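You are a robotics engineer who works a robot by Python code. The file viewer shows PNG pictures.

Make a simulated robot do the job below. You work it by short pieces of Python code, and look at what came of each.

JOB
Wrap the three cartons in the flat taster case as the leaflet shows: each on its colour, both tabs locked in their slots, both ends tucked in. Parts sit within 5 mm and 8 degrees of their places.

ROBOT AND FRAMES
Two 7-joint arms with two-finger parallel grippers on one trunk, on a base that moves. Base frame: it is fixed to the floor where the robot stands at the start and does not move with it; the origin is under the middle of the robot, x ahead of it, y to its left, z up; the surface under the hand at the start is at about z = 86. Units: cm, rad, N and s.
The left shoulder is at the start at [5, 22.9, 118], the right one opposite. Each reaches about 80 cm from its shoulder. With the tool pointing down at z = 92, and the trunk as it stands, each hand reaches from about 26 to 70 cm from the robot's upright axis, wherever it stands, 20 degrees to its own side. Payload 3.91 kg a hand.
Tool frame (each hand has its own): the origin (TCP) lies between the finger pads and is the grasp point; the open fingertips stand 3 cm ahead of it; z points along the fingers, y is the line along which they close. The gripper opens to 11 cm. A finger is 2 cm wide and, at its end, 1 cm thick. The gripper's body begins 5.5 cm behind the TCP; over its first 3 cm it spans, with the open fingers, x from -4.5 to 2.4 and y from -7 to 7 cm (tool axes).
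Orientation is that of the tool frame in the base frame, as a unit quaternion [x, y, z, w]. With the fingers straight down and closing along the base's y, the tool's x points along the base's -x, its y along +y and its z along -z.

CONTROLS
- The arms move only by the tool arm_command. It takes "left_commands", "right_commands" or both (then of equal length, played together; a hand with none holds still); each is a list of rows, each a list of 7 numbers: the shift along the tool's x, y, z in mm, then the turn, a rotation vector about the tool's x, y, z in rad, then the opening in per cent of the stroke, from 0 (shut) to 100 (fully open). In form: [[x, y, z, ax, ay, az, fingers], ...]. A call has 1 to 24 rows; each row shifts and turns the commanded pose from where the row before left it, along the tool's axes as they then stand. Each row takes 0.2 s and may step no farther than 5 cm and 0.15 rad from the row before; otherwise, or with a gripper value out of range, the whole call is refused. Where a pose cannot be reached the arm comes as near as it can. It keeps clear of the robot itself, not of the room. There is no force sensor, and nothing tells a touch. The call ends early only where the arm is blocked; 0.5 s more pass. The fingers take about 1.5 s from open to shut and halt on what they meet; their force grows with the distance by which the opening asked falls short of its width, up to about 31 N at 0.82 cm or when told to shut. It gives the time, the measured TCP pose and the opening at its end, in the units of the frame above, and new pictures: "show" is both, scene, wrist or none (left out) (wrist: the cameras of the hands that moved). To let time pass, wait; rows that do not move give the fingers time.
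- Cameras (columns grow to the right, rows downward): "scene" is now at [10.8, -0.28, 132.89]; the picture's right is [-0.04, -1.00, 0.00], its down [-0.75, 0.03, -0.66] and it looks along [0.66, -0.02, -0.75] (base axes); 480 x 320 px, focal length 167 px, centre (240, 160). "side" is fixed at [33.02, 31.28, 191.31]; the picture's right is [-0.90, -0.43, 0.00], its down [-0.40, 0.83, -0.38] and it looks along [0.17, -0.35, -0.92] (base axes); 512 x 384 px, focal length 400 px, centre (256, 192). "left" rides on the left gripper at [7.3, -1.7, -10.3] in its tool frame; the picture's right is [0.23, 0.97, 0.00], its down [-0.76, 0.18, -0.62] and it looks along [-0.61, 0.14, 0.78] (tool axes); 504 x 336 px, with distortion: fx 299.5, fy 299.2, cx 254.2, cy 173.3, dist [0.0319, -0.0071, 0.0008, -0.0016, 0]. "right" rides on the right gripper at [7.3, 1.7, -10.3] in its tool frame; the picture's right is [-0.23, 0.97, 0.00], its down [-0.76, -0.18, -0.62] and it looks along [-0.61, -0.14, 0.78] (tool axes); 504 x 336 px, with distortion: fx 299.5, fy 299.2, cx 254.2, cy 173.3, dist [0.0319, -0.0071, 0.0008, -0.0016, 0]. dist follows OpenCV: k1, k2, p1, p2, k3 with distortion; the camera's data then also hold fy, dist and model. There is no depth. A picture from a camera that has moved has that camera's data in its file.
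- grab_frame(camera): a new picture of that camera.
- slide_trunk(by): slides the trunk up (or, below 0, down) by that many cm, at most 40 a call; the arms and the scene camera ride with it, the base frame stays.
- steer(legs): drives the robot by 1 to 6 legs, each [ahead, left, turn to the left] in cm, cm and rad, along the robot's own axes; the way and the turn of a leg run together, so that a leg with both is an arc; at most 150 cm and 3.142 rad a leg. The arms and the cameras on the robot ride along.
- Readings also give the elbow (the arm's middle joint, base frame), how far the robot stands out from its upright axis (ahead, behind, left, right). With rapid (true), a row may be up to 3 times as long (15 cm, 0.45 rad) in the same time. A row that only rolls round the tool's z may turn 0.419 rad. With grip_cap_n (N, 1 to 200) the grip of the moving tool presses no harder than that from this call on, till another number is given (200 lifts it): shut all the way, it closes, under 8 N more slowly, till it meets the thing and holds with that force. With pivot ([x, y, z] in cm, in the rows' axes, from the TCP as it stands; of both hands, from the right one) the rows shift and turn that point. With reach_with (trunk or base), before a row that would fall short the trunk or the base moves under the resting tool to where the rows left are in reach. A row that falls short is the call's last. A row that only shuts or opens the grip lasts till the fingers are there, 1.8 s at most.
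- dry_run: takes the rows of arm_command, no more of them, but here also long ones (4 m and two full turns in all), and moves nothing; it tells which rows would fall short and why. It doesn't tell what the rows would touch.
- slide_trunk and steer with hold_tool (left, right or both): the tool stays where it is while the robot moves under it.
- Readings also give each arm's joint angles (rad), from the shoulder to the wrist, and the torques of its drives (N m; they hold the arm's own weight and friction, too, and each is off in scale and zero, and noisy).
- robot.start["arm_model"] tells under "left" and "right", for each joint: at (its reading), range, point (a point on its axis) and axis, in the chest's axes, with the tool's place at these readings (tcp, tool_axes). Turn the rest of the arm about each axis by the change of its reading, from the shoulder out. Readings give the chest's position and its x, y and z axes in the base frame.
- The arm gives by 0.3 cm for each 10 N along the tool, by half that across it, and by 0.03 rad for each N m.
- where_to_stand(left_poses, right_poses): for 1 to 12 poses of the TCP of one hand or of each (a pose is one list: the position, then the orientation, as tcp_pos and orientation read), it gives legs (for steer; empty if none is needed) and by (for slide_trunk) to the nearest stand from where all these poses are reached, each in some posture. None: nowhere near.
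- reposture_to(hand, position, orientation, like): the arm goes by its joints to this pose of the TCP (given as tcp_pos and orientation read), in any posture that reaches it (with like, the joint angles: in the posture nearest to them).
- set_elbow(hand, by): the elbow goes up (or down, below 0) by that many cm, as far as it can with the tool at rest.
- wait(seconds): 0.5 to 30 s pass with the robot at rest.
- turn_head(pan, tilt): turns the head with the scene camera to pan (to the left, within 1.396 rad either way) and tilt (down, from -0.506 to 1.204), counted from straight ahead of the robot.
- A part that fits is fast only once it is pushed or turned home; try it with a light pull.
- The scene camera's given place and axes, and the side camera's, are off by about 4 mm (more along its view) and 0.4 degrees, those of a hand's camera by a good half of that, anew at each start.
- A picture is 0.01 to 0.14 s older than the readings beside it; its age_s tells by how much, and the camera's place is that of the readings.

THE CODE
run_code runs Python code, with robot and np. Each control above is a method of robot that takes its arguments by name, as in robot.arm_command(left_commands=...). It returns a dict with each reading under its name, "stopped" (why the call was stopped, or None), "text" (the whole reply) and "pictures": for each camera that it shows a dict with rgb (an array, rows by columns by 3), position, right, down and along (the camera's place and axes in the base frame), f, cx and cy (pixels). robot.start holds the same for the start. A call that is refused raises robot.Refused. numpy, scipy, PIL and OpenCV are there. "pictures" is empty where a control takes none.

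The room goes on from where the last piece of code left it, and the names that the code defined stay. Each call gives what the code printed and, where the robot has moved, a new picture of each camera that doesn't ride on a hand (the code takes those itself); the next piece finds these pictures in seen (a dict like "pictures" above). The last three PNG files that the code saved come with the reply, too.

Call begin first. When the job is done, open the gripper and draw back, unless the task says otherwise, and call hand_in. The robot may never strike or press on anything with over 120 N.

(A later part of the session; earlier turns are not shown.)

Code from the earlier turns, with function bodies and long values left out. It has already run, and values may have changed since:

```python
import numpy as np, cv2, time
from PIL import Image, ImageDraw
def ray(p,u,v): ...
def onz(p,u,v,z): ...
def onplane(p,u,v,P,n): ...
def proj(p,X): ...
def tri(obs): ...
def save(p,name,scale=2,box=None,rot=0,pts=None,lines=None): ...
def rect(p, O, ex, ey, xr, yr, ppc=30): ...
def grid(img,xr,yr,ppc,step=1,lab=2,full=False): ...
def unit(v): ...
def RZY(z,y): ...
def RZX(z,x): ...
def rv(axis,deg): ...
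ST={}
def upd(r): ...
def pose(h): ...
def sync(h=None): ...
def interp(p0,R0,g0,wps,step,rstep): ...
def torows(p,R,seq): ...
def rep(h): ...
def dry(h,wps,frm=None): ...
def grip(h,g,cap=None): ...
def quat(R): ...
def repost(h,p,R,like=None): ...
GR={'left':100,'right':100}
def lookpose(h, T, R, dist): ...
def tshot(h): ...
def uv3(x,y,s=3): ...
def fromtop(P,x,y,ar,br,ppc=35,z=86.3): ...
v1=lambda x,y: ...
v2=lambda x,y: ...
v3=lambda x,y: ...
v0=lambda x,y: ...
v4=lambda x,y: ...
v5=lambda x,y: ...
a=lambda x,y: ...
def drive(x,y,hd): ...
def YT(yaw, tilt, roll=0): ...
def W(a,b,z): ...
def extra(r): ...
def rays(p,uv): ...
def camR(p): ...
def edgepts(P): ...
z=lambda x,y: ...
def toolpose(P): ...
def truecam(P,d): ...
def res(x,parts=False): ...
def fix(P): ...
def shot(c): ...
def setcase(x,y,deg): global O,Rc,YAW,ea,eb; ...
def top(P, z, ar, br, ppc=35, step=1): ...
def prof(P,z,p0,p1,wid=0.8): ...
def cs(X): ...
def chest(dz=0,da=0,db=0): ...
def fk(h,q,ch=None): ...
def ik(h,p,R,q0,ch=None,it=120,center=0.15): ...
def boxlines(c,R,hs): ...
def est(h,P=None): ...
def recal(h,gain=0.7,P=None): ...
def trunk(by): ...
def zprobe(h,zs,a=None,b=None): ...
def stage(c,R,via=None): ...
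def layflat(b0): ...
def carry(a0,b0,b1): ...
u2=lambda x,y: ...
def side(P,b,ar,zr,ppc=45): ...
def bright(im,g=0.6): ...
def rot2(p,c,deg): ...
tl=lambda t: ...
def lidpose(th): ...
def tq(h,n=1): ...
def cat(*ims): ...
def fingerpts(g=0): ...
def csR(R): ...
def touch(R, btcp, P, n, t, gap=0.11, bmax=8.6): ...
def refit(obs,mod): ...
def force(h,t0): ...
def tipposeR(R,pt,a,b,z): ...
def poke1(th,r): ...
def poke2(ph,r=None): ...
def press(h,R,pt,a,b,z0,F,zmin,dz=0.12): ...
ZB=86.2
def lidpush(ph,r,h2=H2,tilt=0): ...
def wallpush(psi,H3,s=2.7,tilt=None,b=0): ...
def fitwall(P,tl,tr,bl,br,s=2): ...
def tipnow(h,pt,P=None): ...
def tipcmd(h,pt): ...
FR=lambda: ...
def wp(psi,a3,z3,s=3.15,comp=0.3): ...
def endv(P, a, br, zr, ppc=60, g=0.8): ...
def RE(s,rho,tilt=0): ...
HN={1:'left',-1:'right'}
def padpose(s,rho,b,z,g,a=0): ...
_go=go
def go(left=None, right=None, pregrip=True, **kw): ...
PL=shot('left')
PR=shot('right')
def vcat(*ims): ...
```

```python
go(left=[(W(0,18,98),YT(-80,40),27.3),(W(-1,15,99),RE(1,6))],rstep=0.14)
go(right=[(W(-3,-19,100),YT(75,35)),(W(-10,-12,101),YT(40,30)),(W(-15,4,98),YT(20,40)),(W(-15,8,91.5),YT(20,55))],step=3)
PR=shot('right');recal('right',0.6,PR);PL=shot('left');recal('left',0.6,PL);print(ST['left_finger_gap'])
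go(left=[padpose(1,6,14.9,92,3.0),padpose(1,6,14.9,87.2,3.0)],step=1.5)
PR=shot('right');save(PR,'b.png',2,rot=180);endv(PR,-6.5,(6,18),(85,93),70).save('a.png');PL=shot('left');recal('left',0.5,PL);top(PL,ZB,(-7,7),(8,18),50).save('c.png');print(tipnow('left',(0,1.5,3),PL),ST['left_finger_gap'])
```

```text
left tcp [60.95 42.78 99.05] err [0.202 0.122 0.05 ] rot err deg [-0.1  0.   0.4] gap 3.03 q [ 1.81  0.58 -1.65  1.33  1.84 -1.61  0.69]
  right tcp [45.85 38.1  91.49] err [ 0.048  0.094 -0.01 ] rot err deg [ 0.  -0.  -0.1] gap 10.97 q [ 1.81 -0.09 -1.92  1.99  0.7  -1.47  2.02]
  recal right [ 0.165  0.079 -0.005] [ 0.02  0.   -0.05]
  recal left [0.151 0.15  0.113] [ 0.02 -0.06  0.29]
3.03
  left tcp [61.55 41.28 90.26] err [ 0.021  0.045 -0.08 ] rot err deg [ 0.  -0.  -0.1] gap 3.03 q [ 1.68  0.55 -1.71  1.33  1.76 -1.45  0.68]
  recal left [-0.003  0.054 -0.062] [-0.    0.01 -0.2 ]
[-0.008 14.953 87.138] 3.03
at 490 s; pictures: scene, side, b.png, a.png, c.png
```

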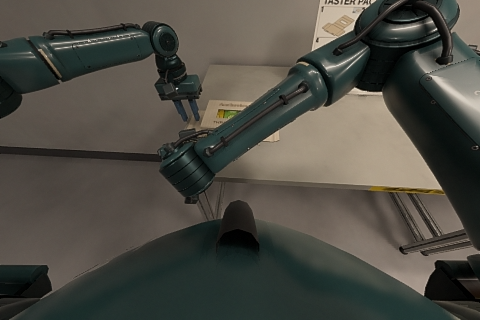

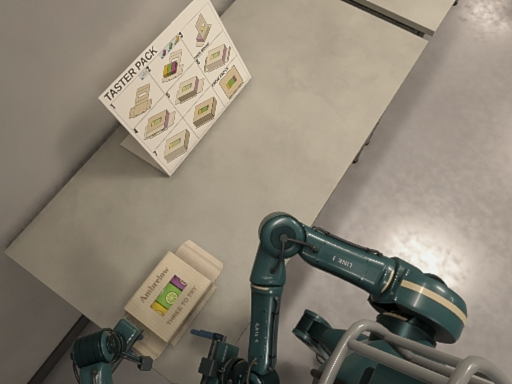

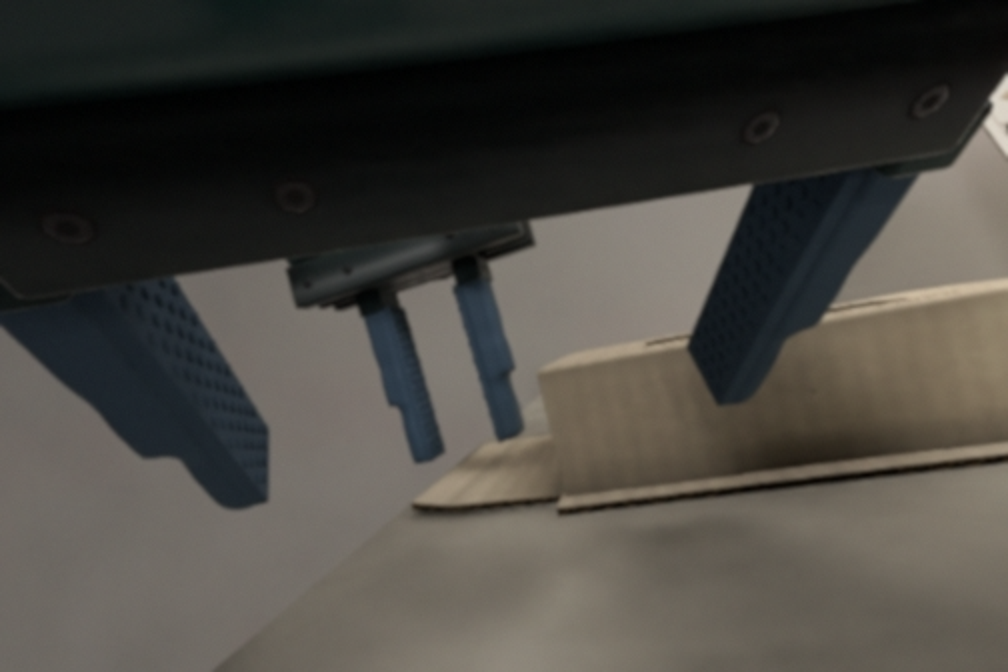

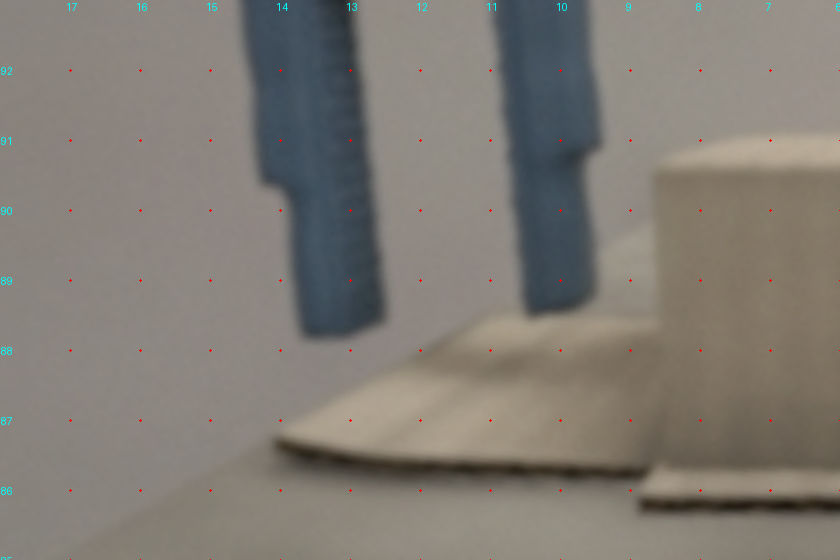

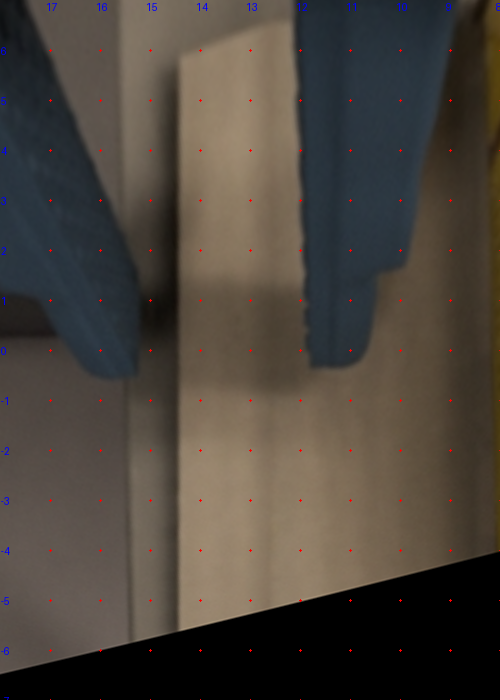

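```python
HE=np.array([8.65,86.08])
def polar(s,r,th,rho,g):
    t=np.radians(th);return padpose(s,rho,HE[0]+r*np.cos(t),HE[1]+r*np.sin(t),g)
go(left=[padpose(1,9,14.85,86.15,3.0)],step=0.4);t0L=tq('left')
go(left=[padpose(1,9,14.2,86.15,3.0)],step=0.12);print(force('left',t0L))
go(left=[polar(1,5.55,t,np.interp(t,[0,15],[9,16]),3.0) for t in np.arange(2,15.1,1.5)]);print(force('left',t0L))
PR=shot('right');endv(PR,-6.5,(6,18),(85,93),60).save('a.png');save(shot('left'),'c.png',2,rot=180)
```

```text
left tcp [61.58 41.46 89.35] err [0.033 0.111 0.002] rot err deg [ 0.2 -0.3 -0.1] gap 3.03 q [ 1.65  0.57 -1.7   1.34  1.77 -1.41  0.66]
  left tcp [61.52 40.8  89.27] err [ 0.077  0.092 -0.078] rot err deg [ 0.3 -0.4 -0.1] gap 3.04 q [ 1.65  0.56 -1.7   1.34  1.77 -1.41  0.68]
[ 1.599  1.058 -0.564]
  left tcp [61.54 41.02 90.73] err [0.064 0.109 0.015] rot err deg [ 0.2 -0.2  0. ] gap 3.05 q [ 1.63  0.61 -1.63  1.34  1.84 -1.39  0.62]
[ 1.033  2.74  -0.737]
at 494 s; pictures: scene, side, a.png, c.png
```

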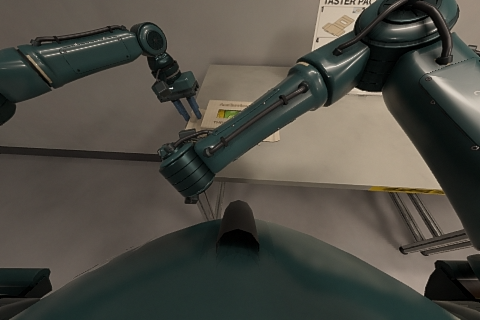

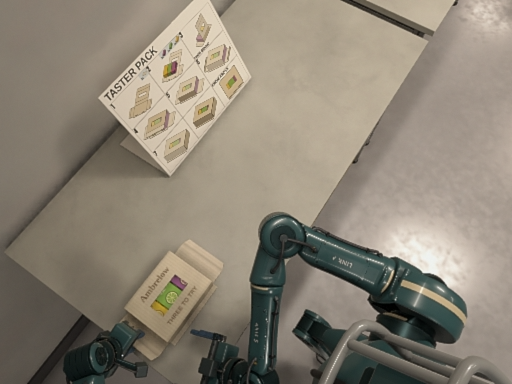

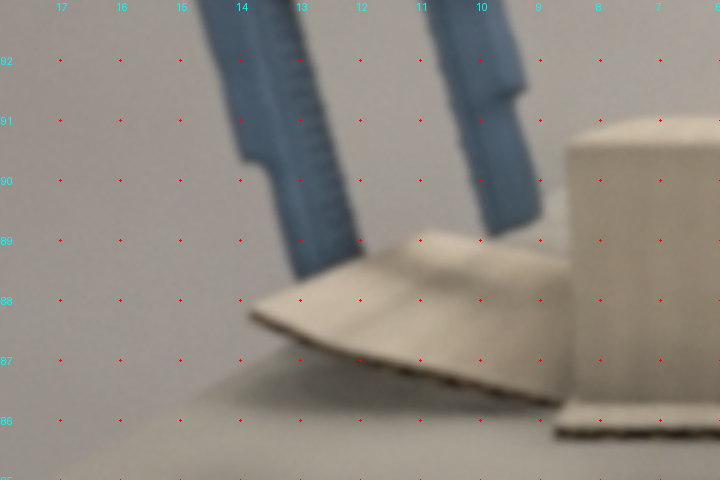

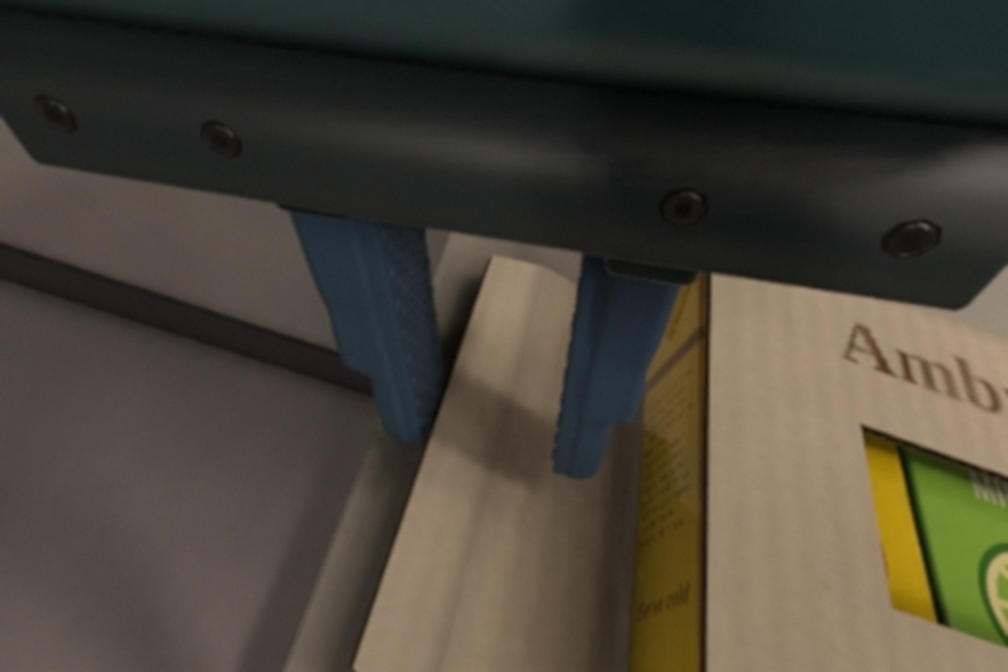

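```python
def seq(s,keys,g,n=4):
    out=[]
    for k0,k1 in zip(keys[:-1],keys[1:]):
        for f in np.linspace(0,1,n+1)[1:]: out.append(polar(s,*(np.array(k0)*(1-f)+np.array(k1)*f),g))
    return out
go(left=seq(1,[(5.55,14,15.5),(5.45,22,32),(5.1,28,46),(4.62,34,54)],3.0));print(force('left',t0L))
PR=shot('right');endv(PR,-6.5,(6,18),(85,93),60).save('a.png');save(shot('left'),'c.png',2,rot=180)
```

```text
left tcp [61.58 41.5  91.6 ] err [ 0.002 -0.035 -0.04 ] rot err deg [-0.1 -0.3  0.3] gap 3.03 q [ 1.35  0.76 -1.36  1.23  2.31 -1.27  0.23]
[ 0.99   0.834 -1.463]
at 497 s; pictures: scene, side, a.png, c.png
```

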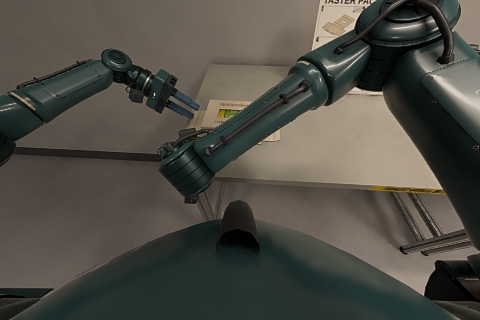

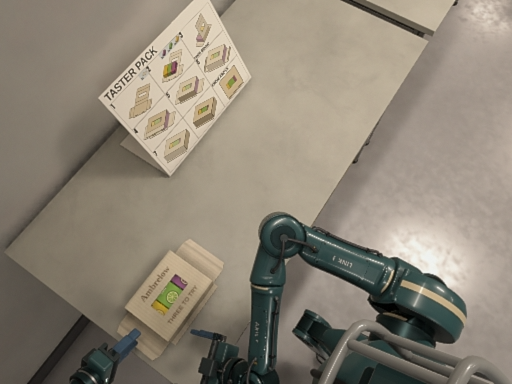

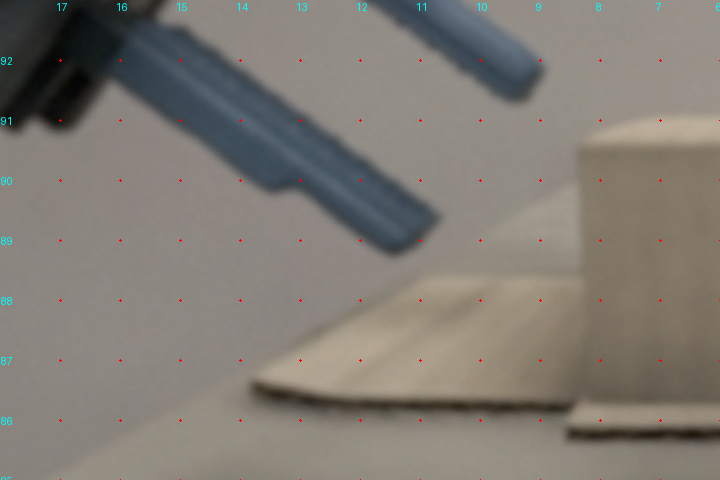

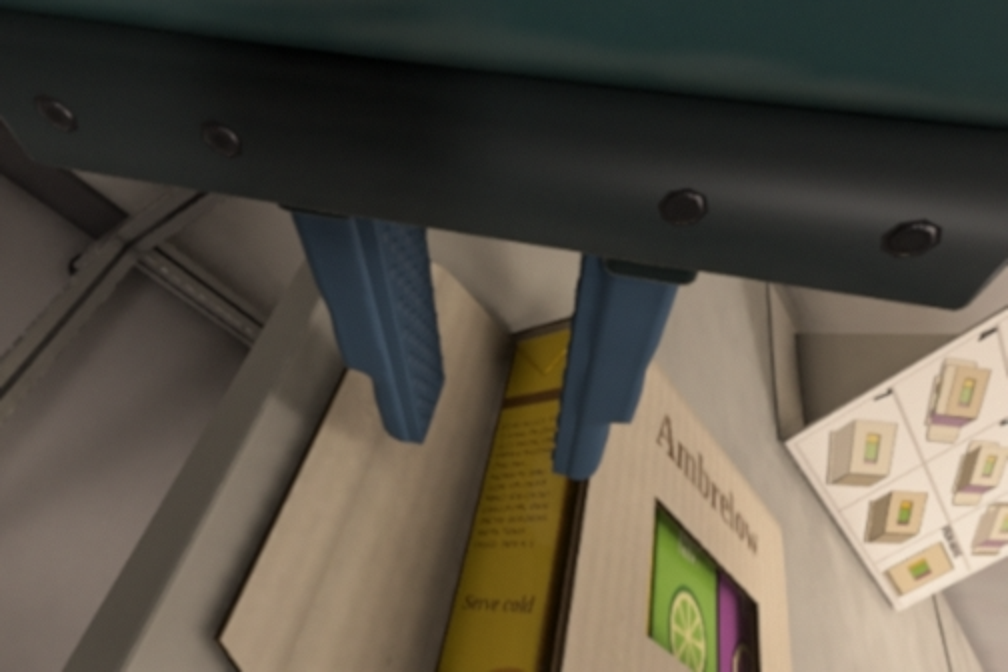

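```python
def shiftcase(da,db,dy=0):
    o=W(da,db,0);setcase(o[0],o[1],YAW+dy)
shiftcase(0,-0.3)
go(left=[(W(0,17,96),RE(1,35),0),(W(0,17,96),YT(-45,10)),(W(0,16.5,93),YT(-90,0))],rstep=0.14)
PL=shot('left');recal('left',0.6,PL)
ptx=(-1,0,3)
go(left=[tipposeR(YT(-90,0),ptx,0,14.9,87.2)],step=1)
PL=shot('left');recal('left',0.5,PL);top(PL,86.3,(-8,8),(6,18),50).save('c.png');print(tipnow('left',ptx,PL))
```

```text
left tcp [61.92 43.71 92.94] err [-0.008  0.029 -0.06 ] rot err deg [ 0.1 -0.2 -0.1] gap 0.01 q [ 1.66  0.56 -1.61  1.33  1.64 -1.6  -0.88]
  recal left [-0.05   0.011 -0.114] [ 0.17 -0.12 -0.01]
  left tcp [61.91 43.12 90.38] err [0.079 0.031 0.18 ] rot err deg [-0.  -0.2  0.2] gap 0.01 q [ 1.61  0.55 -1.62  1.33  1.61 -1.56 -0.87]
  recal left [0.003 0.043 0.114] [ 0.04 -0.15  0.14]
[ 0.005 14.946 87.313]
at 503 s; pictures: scene, side, c.png
```

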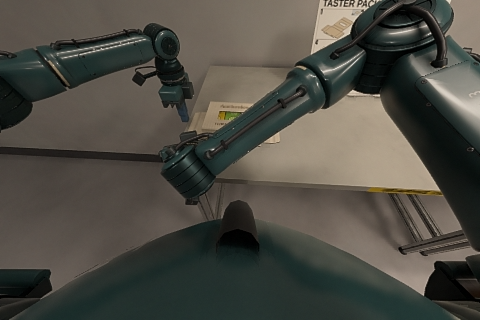

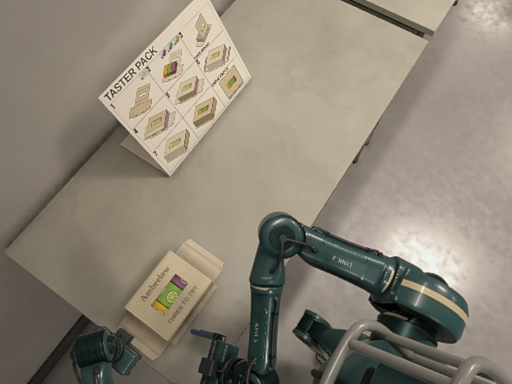

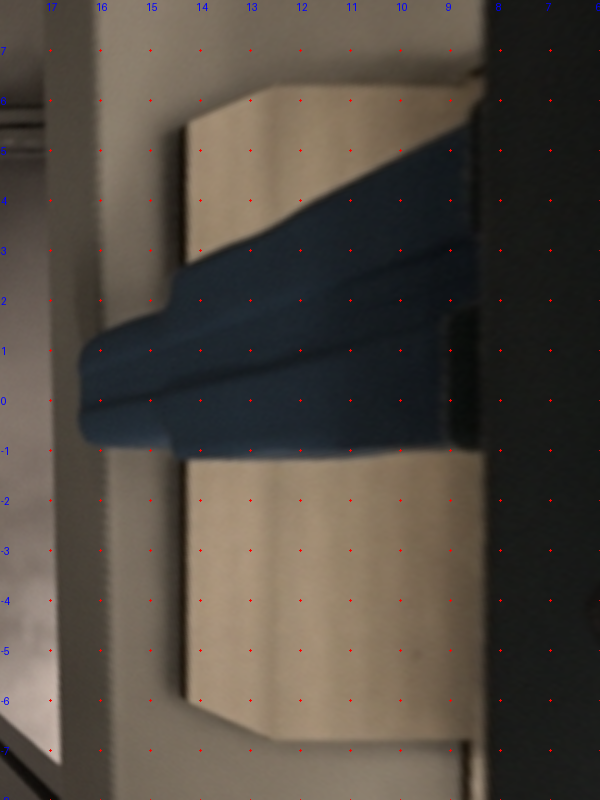

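```python
shiftcase(-0.15,-0.1)
def xpose(s,r,th,lean,a=0):
    t=np.radians(th);return tipposeR(YT(-90*s,-lean),ptx,a,s*(HE[0]+r*np.cos(t)),HE[1]+r*np.sin(t))
t0L,zz=press('left',YT(-90,0),ptx,0,14.85,86.4,2.5,85.5,dz=0.07)
z0=zz+0.1
go(left=[tipposeR(YT(-90,0),ptx,0,14.85,z0),tipposeR(YT(-90,0),ptx,0,14.2,z0)],step=0.12);print(force('left',t0L))
th0=np.degrees((z0-HE[1])/5.55);print(th0)
go(left=[xpose(1,np.interp(t,[0,30],[5.55,5.42]),t,max(0,t-1)*0.93) for t in np.arange(1,30.1,2)]);print(force('left',t0L))
PR=shot('right');endv(PR,-6.5,(6,18),(85,93),60).save('a.png');save(shot('left'),'c.png',2,rot=180)
```

```text
press left 85.84 [-0.805  0.333  3.804]
  left tcp [61.69 42.38 88.88] err [ 0.136  0.057 -0.06 ] rot err deg [ 0.3 -0.   0.3] gap 0.01 q [ 1.59  0.54 -1.62  1.33  1.59 -1.54 -0.85]
[-0.063  2.558  1.906]
-1.445298942671766
  left tcp [61.15 40.05 91.75] err [-0.046 -0.078 -0.094] rot err deg [ 0.1  0.2 -0.3] gap 0.01 q [ 1.72  0.27 -1.8   1.25  1.47 -1.79 -0.72]
[-0.609 -3.07   0.502]
at 512 s; pictures: scene, side, a.png, c.png
```

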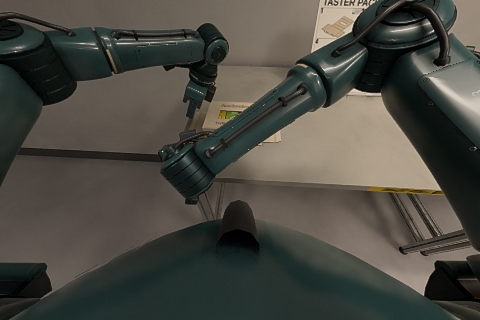

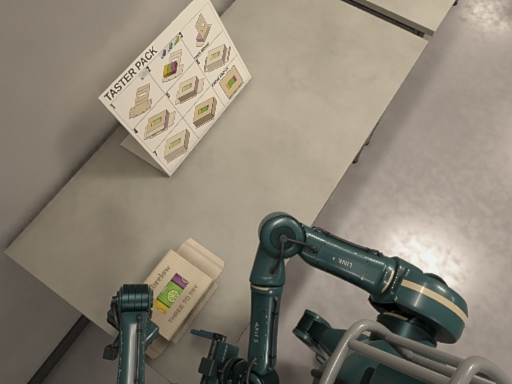

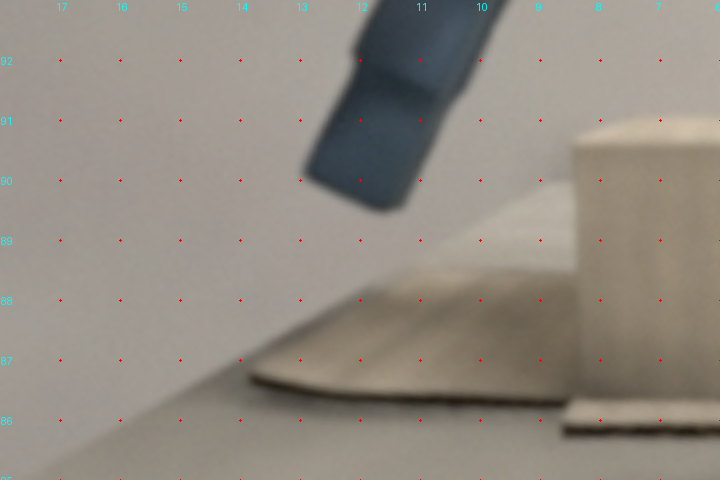

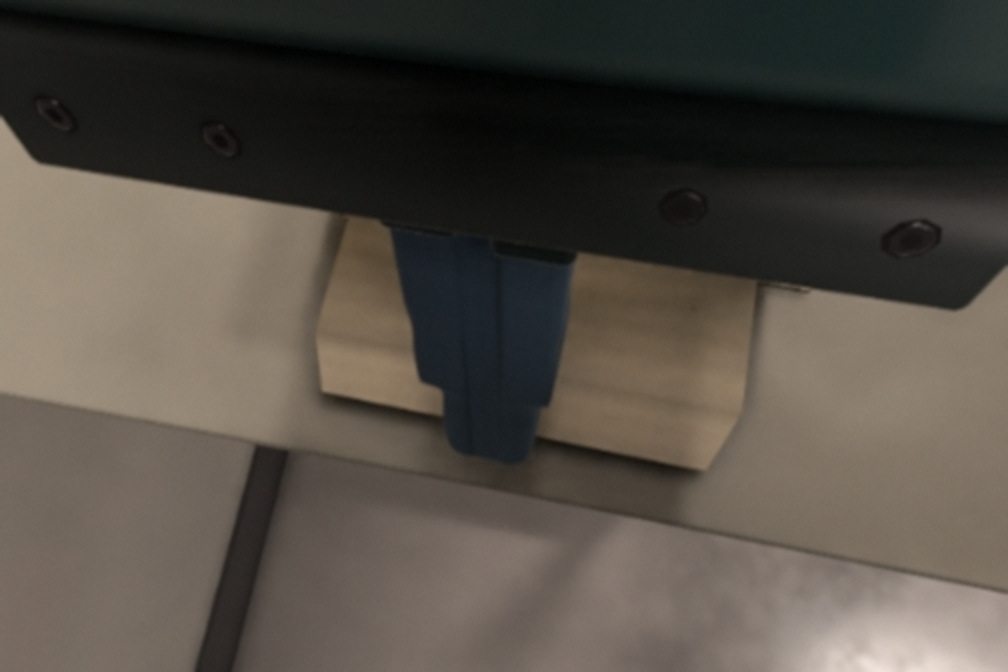

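```python
go(left=[(W(1.5,17,95),YT(-90,0))])
def hold(s,F=17):
    h=HN[-s];R=YT(0,50)
    go(**{h:[(W(-14,s*5,96),YT(8*s,50),64),tipposeR(R,(1,0,3),-6.3,s*3,92.2)]});recal(h,0.6)
    return press(h,R,(1,0,3),-6.3,s*3,91.0,F,89.5,dz=0.13)
_press=press
def press(h,R,pt,a,b,z0,F,zmin,dz=0.12):
    go(**{h:[tipposeR(R,pt,a,b,z0)]},step=0.6,quiet=True);t0=tq(h);zz=z0
    while zz>zmin:
        zz-=dz;go(**{h:[tipposeR(R,pt,a,b,zz)]},quiet=True,tol=1.3);f=force(h,t0)
        if f[2]>F: break
    print('press',h,round(zz,2),f);return t0,zz
t0R,zh=hold(1)
PR=shot('right');save(PR,'b.png',2,rot=180);endv(PR,-6.5,(6,16),(85,93),60).save('a.png')
```

```text
left tcp [63.33 43.76 95.1 ] err [ 0.005 -0.098  0.1  ] rot err deg [ 0.  -0.  -0.1] gap 0.01 q [ 1.7   0.52 -1.61  1.23  1.67 -1.64 -0.94]
  right tcp [51.85 31.43 94.8 ] err [ 0.114 -0.135 -0.094] rot err deg [ 0.1 -0.1  0.1] gap 7.03 q [ 1.83  0.04 -1.83  1.86  0.92 -1.57  1.98]
  recal right [ 0.113 -0.066 -0.172] [ 0.05 -0.13  0.09]
press right 89.57 [ 1.554  0.467 18.   ]
at 522 s; pictures: scene, side, b.png, a.png
```

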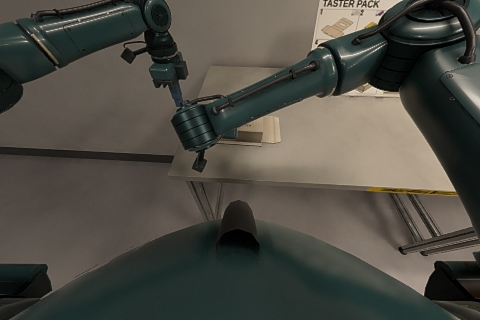

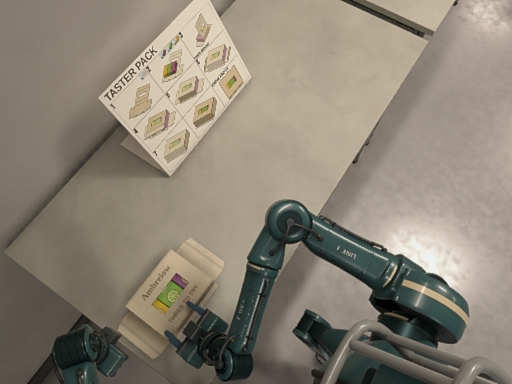

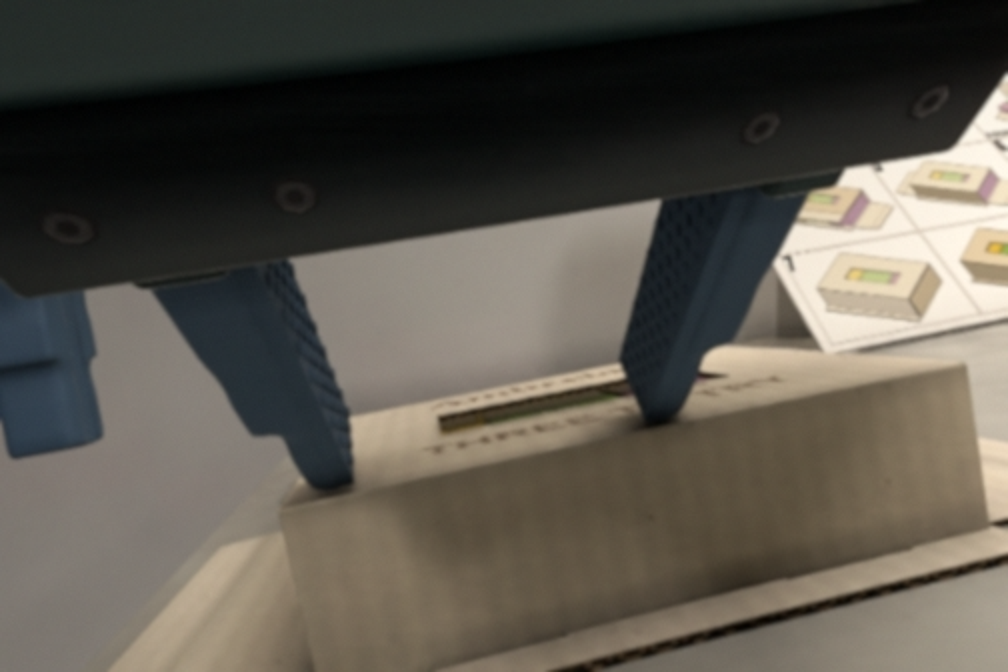

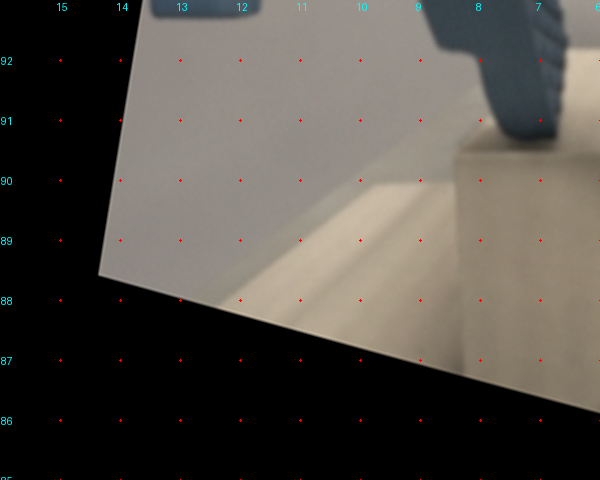

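```python
import inspect
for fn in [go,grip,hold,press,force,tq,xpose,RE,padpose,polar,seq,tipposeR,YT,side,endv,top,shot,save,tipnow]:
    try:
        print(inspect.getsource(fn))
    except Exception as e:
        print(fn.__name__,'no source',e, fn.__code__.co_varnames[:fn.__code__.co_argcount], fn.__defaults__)
```

```text
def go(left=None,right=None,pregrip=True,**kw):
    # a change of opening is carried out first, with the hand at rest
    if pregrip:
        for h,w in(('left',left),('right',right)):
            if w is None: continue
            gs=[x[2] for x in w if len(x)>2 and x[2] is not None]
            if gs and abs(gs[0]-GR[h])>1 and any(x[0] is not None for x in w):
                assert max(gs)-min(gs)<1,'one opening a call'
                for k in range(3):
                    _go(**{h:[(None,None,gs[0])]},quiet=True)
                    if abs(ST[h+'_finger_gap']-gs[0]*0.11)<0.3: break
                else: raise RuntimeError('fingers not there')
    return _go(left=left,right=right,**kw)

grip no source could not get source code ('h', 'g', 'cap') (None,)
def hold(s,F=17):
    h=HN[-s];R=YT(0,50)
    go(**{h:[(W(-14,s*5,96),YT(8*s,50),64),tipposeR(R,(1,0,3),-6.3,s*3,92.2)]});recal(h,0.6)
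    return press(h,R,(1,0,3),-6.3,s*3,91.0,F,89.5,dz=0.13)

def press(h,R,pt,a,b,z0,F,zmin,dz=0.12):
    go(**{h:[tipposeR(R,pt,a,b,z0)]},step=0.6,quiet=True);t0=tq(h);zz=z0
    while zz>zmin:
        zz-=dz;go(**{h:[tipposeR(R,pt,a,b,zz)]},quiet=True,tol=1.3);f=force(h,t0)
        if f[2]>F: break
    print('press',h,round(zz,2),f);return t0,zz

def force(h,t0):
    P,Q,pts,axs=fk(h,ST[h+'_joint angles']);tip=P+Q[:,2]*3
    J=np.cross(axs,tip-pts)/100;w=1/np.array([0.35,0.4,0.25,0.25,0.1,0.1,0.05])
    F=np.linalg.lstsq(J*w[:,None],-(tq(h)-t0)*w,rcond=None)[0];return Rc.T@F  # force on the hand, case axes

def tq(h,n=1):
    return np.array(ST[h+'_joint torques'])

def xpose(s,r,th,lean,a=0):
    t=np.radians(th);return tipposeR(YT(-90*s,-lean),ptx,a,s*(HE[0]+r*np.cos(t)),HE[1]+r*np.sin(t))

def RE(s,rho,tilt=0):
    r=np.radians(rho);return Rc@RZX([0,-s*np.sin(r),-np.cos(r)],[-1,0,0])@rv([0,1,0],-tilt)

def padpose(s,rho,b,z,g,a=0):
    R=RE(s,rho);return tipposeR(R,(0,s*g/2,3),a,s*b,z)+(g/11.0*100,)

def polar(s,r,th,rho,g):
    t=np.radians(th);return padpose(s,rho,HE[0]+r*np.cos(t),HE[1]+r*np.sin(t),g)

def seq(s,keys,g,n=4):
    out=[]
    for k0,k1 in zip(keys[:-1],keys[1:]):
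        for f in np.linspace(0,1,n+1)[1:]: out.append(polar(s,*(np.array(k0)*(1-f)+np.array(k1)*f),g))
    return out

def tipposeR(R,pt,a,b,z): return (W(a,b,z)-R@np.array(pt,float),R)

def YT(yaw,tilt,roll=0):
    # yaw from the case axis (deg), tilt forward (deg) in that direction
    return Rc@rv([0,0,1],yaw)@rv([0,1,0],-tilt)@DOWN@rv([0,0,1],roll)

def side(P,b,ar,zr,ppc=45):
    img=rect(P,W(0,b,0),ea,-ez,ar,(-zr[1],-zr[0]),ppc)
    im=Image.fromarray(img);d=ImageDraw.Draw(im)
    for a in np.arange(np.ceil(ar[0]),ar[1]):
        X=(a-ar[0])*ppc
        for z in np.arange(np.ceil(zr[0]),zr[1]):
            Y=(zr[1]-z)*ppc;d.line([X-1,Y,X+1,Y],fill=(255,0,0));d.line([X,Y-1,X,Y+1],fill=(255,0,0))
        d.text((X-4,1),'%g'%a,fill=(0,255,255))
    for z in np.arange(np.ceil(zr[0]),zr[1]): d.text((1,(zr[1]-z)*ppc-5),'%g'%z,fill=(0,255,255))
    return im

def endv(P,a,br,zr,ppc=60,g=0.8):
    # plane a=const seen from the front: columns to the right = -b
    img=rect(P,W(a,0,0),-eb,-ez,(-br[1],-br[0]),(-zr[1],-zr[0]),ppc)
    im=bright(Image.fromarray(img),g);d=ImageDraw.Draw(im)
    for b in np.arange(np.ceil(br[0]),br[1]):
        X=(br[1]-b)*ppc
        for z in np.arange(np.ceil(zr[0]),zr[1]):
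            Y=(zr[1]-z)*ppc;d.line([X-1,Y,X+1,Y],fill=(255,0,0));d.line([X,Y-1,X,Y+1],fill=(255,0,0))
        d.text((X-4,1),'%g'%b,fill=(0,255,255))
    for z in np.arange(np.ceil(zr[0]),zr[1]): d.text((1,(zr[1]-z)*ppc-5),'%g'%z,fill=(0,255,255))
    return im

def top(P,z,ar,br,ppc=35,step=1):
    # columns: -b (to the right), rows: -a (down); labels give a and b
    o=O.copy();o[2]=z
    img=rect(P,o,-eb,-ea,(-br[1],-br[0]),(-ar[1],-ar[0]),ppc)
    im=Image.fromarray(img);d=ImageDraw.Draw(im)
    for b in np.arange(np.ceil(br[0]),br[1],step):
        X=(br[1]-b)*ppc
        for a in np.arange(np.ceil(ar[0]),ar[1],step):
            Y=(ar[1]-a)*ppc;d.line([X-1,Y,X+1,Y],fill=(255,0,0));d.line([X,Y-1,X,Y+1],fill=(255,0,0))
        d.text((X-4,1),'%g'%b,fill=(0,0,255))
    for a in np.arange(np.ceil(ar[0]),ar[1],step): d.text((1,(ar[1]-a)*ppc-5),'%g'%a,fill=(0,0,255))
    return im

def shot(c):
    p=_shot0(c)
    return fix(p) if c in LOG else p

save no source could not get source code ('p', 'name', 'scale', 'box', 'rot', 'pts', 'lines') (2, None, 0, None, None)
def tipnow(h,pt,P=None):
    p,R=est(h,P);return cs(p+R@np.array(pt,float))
at 522 s; pictures: none, as the robot has not moved
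```

```python
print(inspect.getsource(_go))
Ps=shot('scene');Pd=shot('side');PL=shot('left');PR=shot('right')
vcat([cat([Image.fromarray(Ps['rgb']),Image.fromarray(Pd['rgb'])]),cat([Image.fromarray(PL['rgb']),Image.fromarray(PR['rgb'])])]).save('all.png')
print(ST['text'] if 'text' in ST else ST.keys())
```

```text
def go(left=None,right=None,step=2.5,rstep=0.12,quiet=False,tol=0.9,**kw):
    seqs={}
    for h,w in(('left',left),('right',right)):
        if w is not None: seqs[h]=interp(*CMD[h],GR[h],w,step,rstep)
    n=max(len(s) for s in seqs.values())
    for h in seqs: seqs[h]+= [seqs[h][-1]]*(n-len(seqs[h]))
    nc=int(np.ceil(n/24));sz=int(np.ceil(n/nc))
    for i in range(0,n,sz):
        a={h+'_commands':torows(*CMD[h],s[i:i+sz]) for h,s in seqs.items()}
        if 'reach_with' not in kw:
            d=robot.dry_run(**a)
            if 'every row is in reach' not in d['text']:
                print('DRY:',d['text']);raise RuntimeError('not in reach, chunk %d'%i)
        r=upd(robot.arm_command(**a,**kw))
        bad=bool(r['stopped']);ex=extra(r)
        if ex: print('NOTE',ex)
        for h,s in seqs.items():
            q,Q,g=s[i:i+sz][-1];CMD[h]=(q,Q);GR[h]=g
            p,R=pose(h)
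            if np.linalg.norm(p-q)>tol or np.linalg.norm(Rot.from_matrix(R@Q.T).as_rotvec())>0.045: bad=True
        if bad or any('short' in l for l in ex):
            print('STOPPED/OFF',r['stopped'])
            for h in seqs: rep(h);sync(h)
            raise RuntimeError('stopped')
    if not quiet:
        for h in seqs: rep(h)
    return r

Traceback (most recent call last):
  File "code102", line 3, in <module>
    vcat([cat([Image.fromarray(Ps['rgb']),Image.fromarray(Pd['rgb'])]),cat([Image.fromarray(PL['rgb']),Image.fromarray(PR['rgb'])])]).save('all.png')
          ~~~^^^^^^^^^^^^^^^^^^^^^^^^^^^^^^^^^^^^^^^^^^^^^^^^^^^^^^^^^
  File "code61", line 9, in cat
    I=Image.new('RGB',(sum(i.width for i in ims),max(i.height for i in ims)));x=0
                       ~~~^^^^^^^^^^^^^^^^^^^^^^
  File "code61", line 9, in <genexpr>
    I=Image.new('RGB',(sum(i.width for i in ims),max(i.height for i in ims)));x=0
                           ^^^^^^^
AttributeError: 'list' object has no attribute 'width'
at 522 s; pictures: none, as the robot has not moved
```

```python
I=lambda P:Image.fromarray(P['rgb'])
vcat(cat(I(Ps),I(Pd)),cat(I(PL),I(PR))).save('all.png')
print(ST['text'] if 'text' in ST else ST.keys())
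```

```text
time_s: 522.2
left_tcp_pos: [63.21, 43.85, 95.12]
left_orientation: [0.762, 0.648, 0.003, 0.0]
left_finger_gap: 0.01
left_joint angles: [1.7, 0.524, -1.611, 1.234, 1.667, -1.632, -0.937]
left_joint torques: [11.24, 0.5, 5.47, -0.75, 0.02, -0.13, -0.02]
left_elbow: [40.76, 63.95, 111.99]
right_tcp_pos: [51.59, 31.72, 93.3]
right_orientation: [0.073, 0.897, -0.035, 0.435]
right_finger_gap: 7.03
right_joint angles: [1.803, 0.01, -1.876, 1.857, 0.871, -1.569, 2.025]
right_joint torques: [4.07, 1.07, 0.2, 0.96, 2.37, 1.11, 0.11]
right_elbow: [38.83, 5.93, 114.98]
right joints allow a turn about the tool's z of: [2.269, -4.189]
trunk travel left (down, up): [-30.2, 20.1]
robot x, y, heading: [5.46, 29.95, -0.086]
stands out: [62.3, 29.5, 43.0, 29.5]
chest position: [5.17, 29.94, 108.51]
chest axes: [[0.9965, -0.0833, 0.0015], [0.0833, 0.9965, 0.0001], [-0.0015, 0.0, 1.0]]
head pan, tilt: [0.0, 0.902]
at 522 s; pictures: all.png
```

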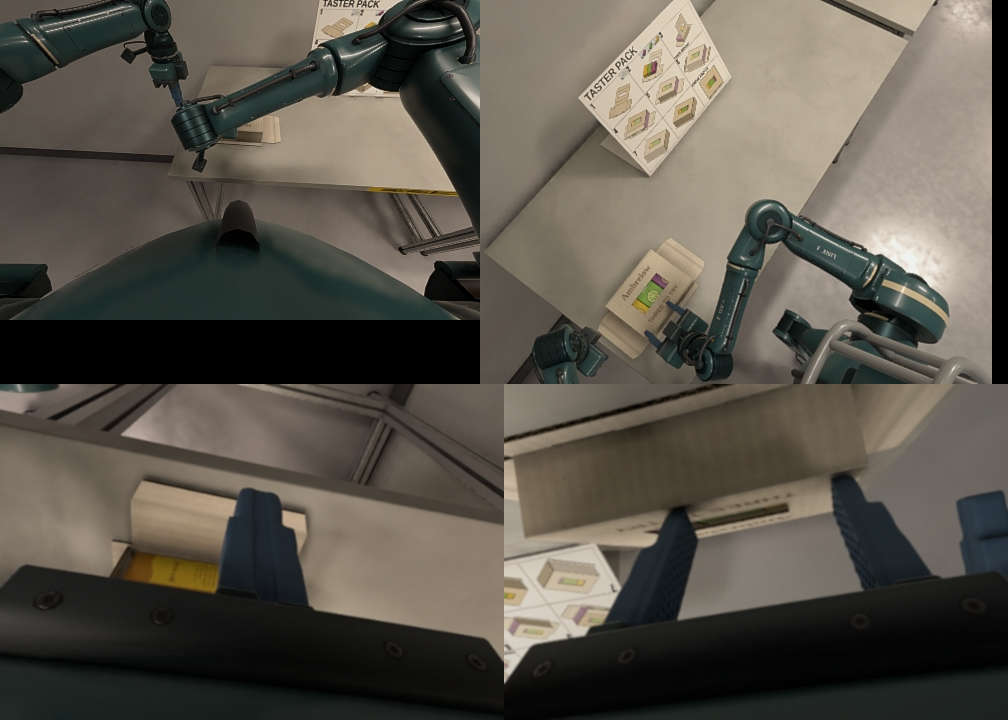

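```python
ptc=(-1,0,2.7)
def cpose(s,r,th,lean,a=1.5):
    t=np.radians(th);return tipposeR(YT(-90*s,-lean),ptc,a,s*(HE[0]+r*np.cos(t)),HE[1]+r*np.sin(t))
print(force('right',t0R))
go(left=[tipposeR(YT(-90,0),ptx,1.5,15.1,88.0)]);recal('left',0.6)
go(left=[tipposeR(YT(-90,0),ptx,1.5,15.0,86.3)],step=0.8)
t0L=tq('left')
for zz in [86.15,86.05,85.98]:
    go(left=[tipposeR(YT(-90,0),ptx,1.5,15.0,zz)],quiet=True);print(zz,force('left',t0L),tipnow('left',ptx))
P=shot('left');save(P,'l.png',2,rot=180)
```

```text
[ 1.554  0.467 18.   ]
  left tcp [63.3  43.01 91.02] err [0.12 0.04 0.02] rot err deg [ 0.1 -0.2  0.1] gap 0.01 q [ 1.63  0.51 -1.62  1.24  1.62 -1.57 -0.92]
  recal left [ 0.119 -0.01   0.042] [ 0.14 -0.17  0.09]
  left tcp [63.18 42.66 89.33] err [ 0.016 -0.211  0.03 ] rot err deg [ 0.2 -0.3  0. ] gap 0.01 q [ 1.6   0.5  -1.63  1.24  1.6  -1.54 -0.92]
86.15 [-0.135  0.089 -0.44 ] [ 1.596 14.861 86.123]
86.05 [ 0.147 -0.026 -0.496] [ 1.609 14.863 86.109]
85.98 [ 0.066 -0.37  -0.676] [ 1.626 14.975 85.92 ]
at 526 s; pictures: scene, side, l.png
```

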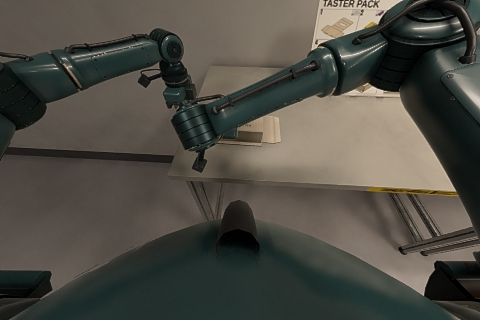

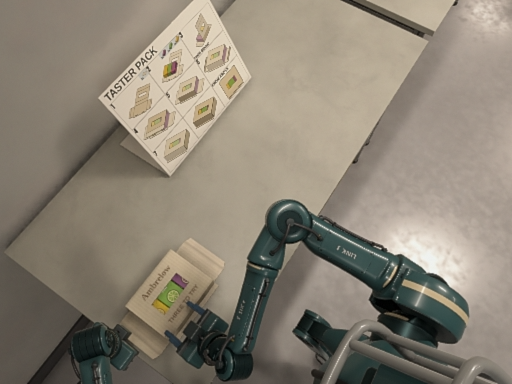

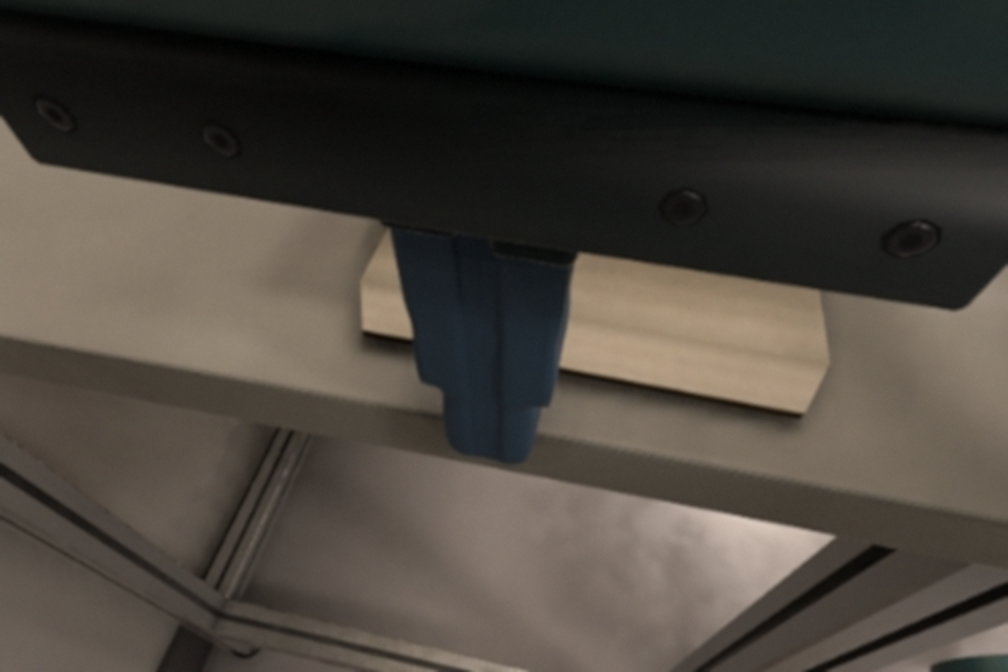

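```python
t0L=tq('left');bb=15.0
while bb>13.6:
    bb-=0.12
    go(left=[tipposeR(YT(-90,0),ptx,1.5,bb,85.97)],quiet=True);f=force('left',t0L)
    print(round(bb,2),f,tipnow('left',ptx),force('right',t0R))
    if f[1]>9: break
P=shot('left');PR=shot('right');cat(I(P).rotate(180),I(PR).rotate(180)).save('l.png')
```

```text
14.88 [ 0.117  0.514 -0.199] [ 1.605 14.865 85.962] [ 0.105 -0.089 17.736]
14.76 [0.077 0.598 0.605] [ 1.584 14.751 86.028] [ 0.281 -0.023 17.962]
14.64 [ 0.372  0.524 -0.108] [ 1.611 14.594 85.992] [-0.019 -0.056 18.189]
14.52 [-0.013 -0.287  0.628] [ 1.567 14.34  85.965] [-0.308 -0.041 18.542]
14.4 [-0.592  1.833  2.093] [ 1.568 14.347 85.961] [-0.04  -0.355 18.174]
14.28 [-0.013  1.067  0.255] [ 1.528 14.157 85.936] [-0.22   0.042 18.126]
14.16 [-0.806  2.362  2.673] [ 1.529 14.152 85.935] [-0.228 -0.816 18.057]
14.04 [-0.163  4.362  1.33 ] [ 1.529 14.153 85.935] [-0.172 -0.639 18.456]
13.92 [2.764 6.628 1.008] [ 1.527 14.136 85.941] [ 0.271 -0.227 18.092]
13.8 [2.306 7.392 1.695] [ 1.526 14.133 85.943] [ 0.307 -0.572 17.885]
13.68 [1.852 8.982 1.695] [ 1.557 14.155 85.997] [-0.179 -0.593 18.289]
13.56 [ 1.966 10.668  2.389] [ 1.644 14.083 86.027] [ 0.483 -0.048 17.847]
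at 532 s; pictures: scene, side, l.png
```

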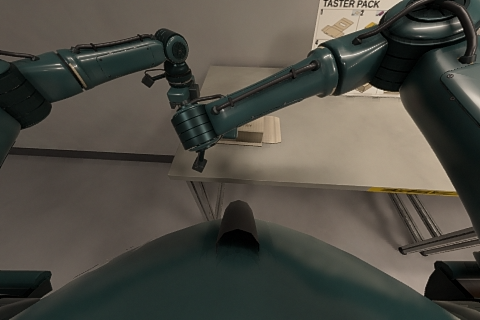

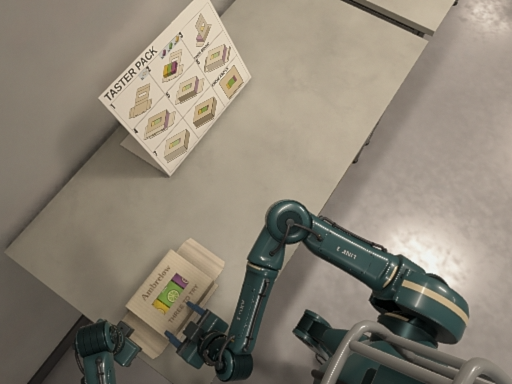

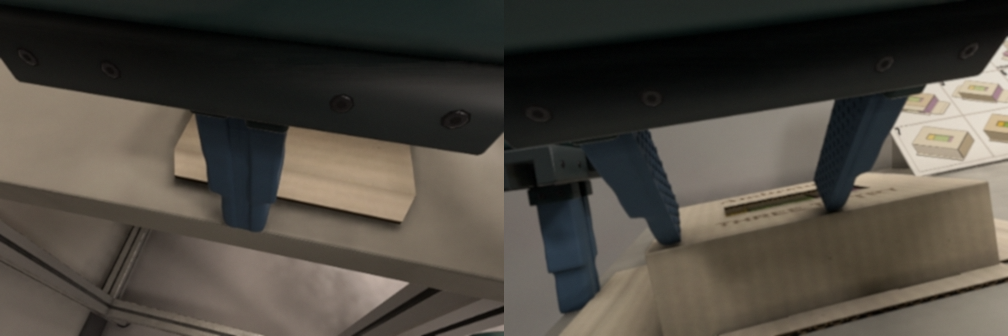

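```python
def arcstep(s,r,th,lean,t0,a=1.5):
    h=HN[s];go(**{h:[cpose(s,r,th,lean,a)]},quiet=True,tol=1.4,step=0.5)
    f=force(h,t0);t=np.radians(th);x=tipnow(h,ptc)
    fr=s*f[1]*np.cos(t)+f[2]*np.sin(t);ft=-s*f[1]*np.sin(t)+f[2]*np.cos(t)
    rr=np.hypot(s*x[1]-HE[0],x[2]-HE[1]);tt=np.degrees(np.arctan2(x[2]-HE[1],s*x[1]-HE[0]))
    print('cmd r %.2f th %.0f lean %.0f | is r %.2f th %.1f | Fr %.1f Ft %.1f Fa %.1f'%(r,th,lean,rr,tt,fr,ft,f[0]));return fr,ft
for th in [6,10,15,20,25]:
    fr,ft=arcstep(1,4.93,th,0,t0L)
    if fr<4: break
P=shot('left');PR=shot('right');cat(I(P).rotate(180),I(PR).rotate(180)).save('l.png')
```

```text
cmd r 4.93 th 6 lean 0 | is r 5.32 th 4.3 | Fr 8.5 Ft -2.6 Fa 5.2
cmd r 4.93 th 10 lean 0 | is r 5.36 th 8.0 | Fr 9.5 Ft -2.7 Fa 4.7
cmd r 4.93 th 15 lean 0 | is r 5.32 th 12.7 | Fr 7.0 Ft -3.3 Fa 2.5
cmd r 4.93 th 20 lean 0 | is r 5.37 th 18.0 | Fr 7.0 Ft -4.5 Fa 4.4
cmd r 4.93 th 25 lean 0 | is r 5.31 th 22.1 | Fr 8.2 Ft -3.6 Fa 3.9
at 534 s; pictures: scene, side, l.png
```

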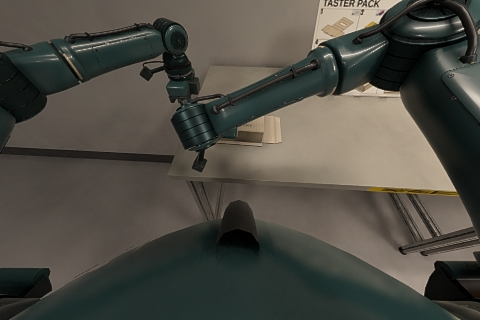

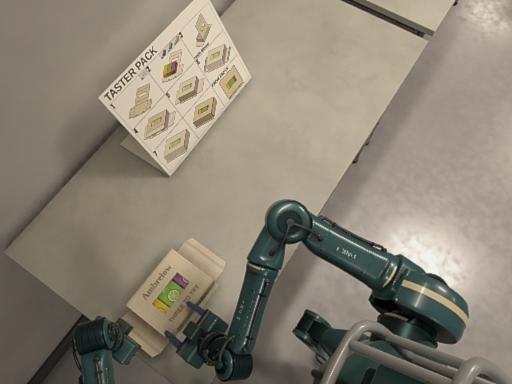

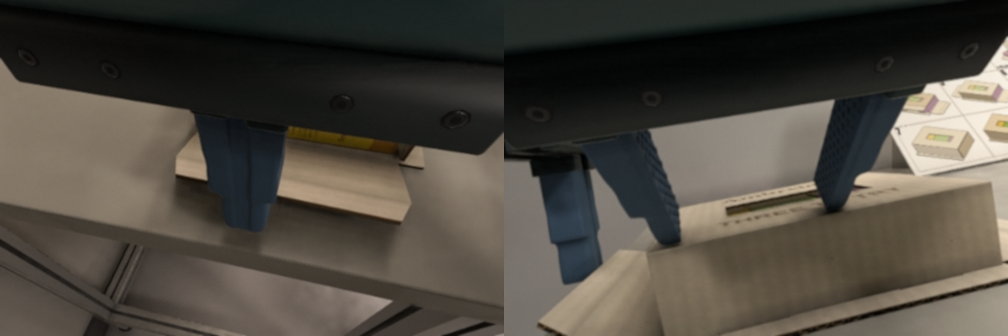

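```python
for th,ln in [(30,4),(35,8),(40,12),(45,16),(50,20),(55,23)]:
    fr,ft=arcstep(1,4.93,th,ln,t0L)
    if fr<3: break
P=shot('left');PR=shot('right');cat(I(P).rotate(180),I(PR).rotate(180)).save('l.png')
```

```text
cmd r 4.93 th 30 lean 4 | is r 5.33 th 27.4 | Fr 8.6 Ft -4.0 Fa 4.0
cmd r 4.93 th 35 lean 8 | is r 5.29 th 32.7 | Fr 7.7 Ft -3.9 Fa 4.0
cmd r 4.93 th 40 lean 12 | is r 5.43 th 39.4 | Fr 6.5 Ft -3.0 Fa 3.2
cmd r 4.93 th 45 lean 16 | is r 5.41 th 44.8 | Fr 7.4 Ft -3.6 Fa 3.9
cmd r 4.93 th 50 lean 20 | is r 5.35 th 46.9 | Fr 8.0 Ft -3.7 Fa 4.3
cmd r 4.93 th 55 lean 23 | is r 5.42 th 52.5 | Fr 8.1 Ft -3.5 Fa 3.7
at 539 s; pictures: scene, side, l.png
```

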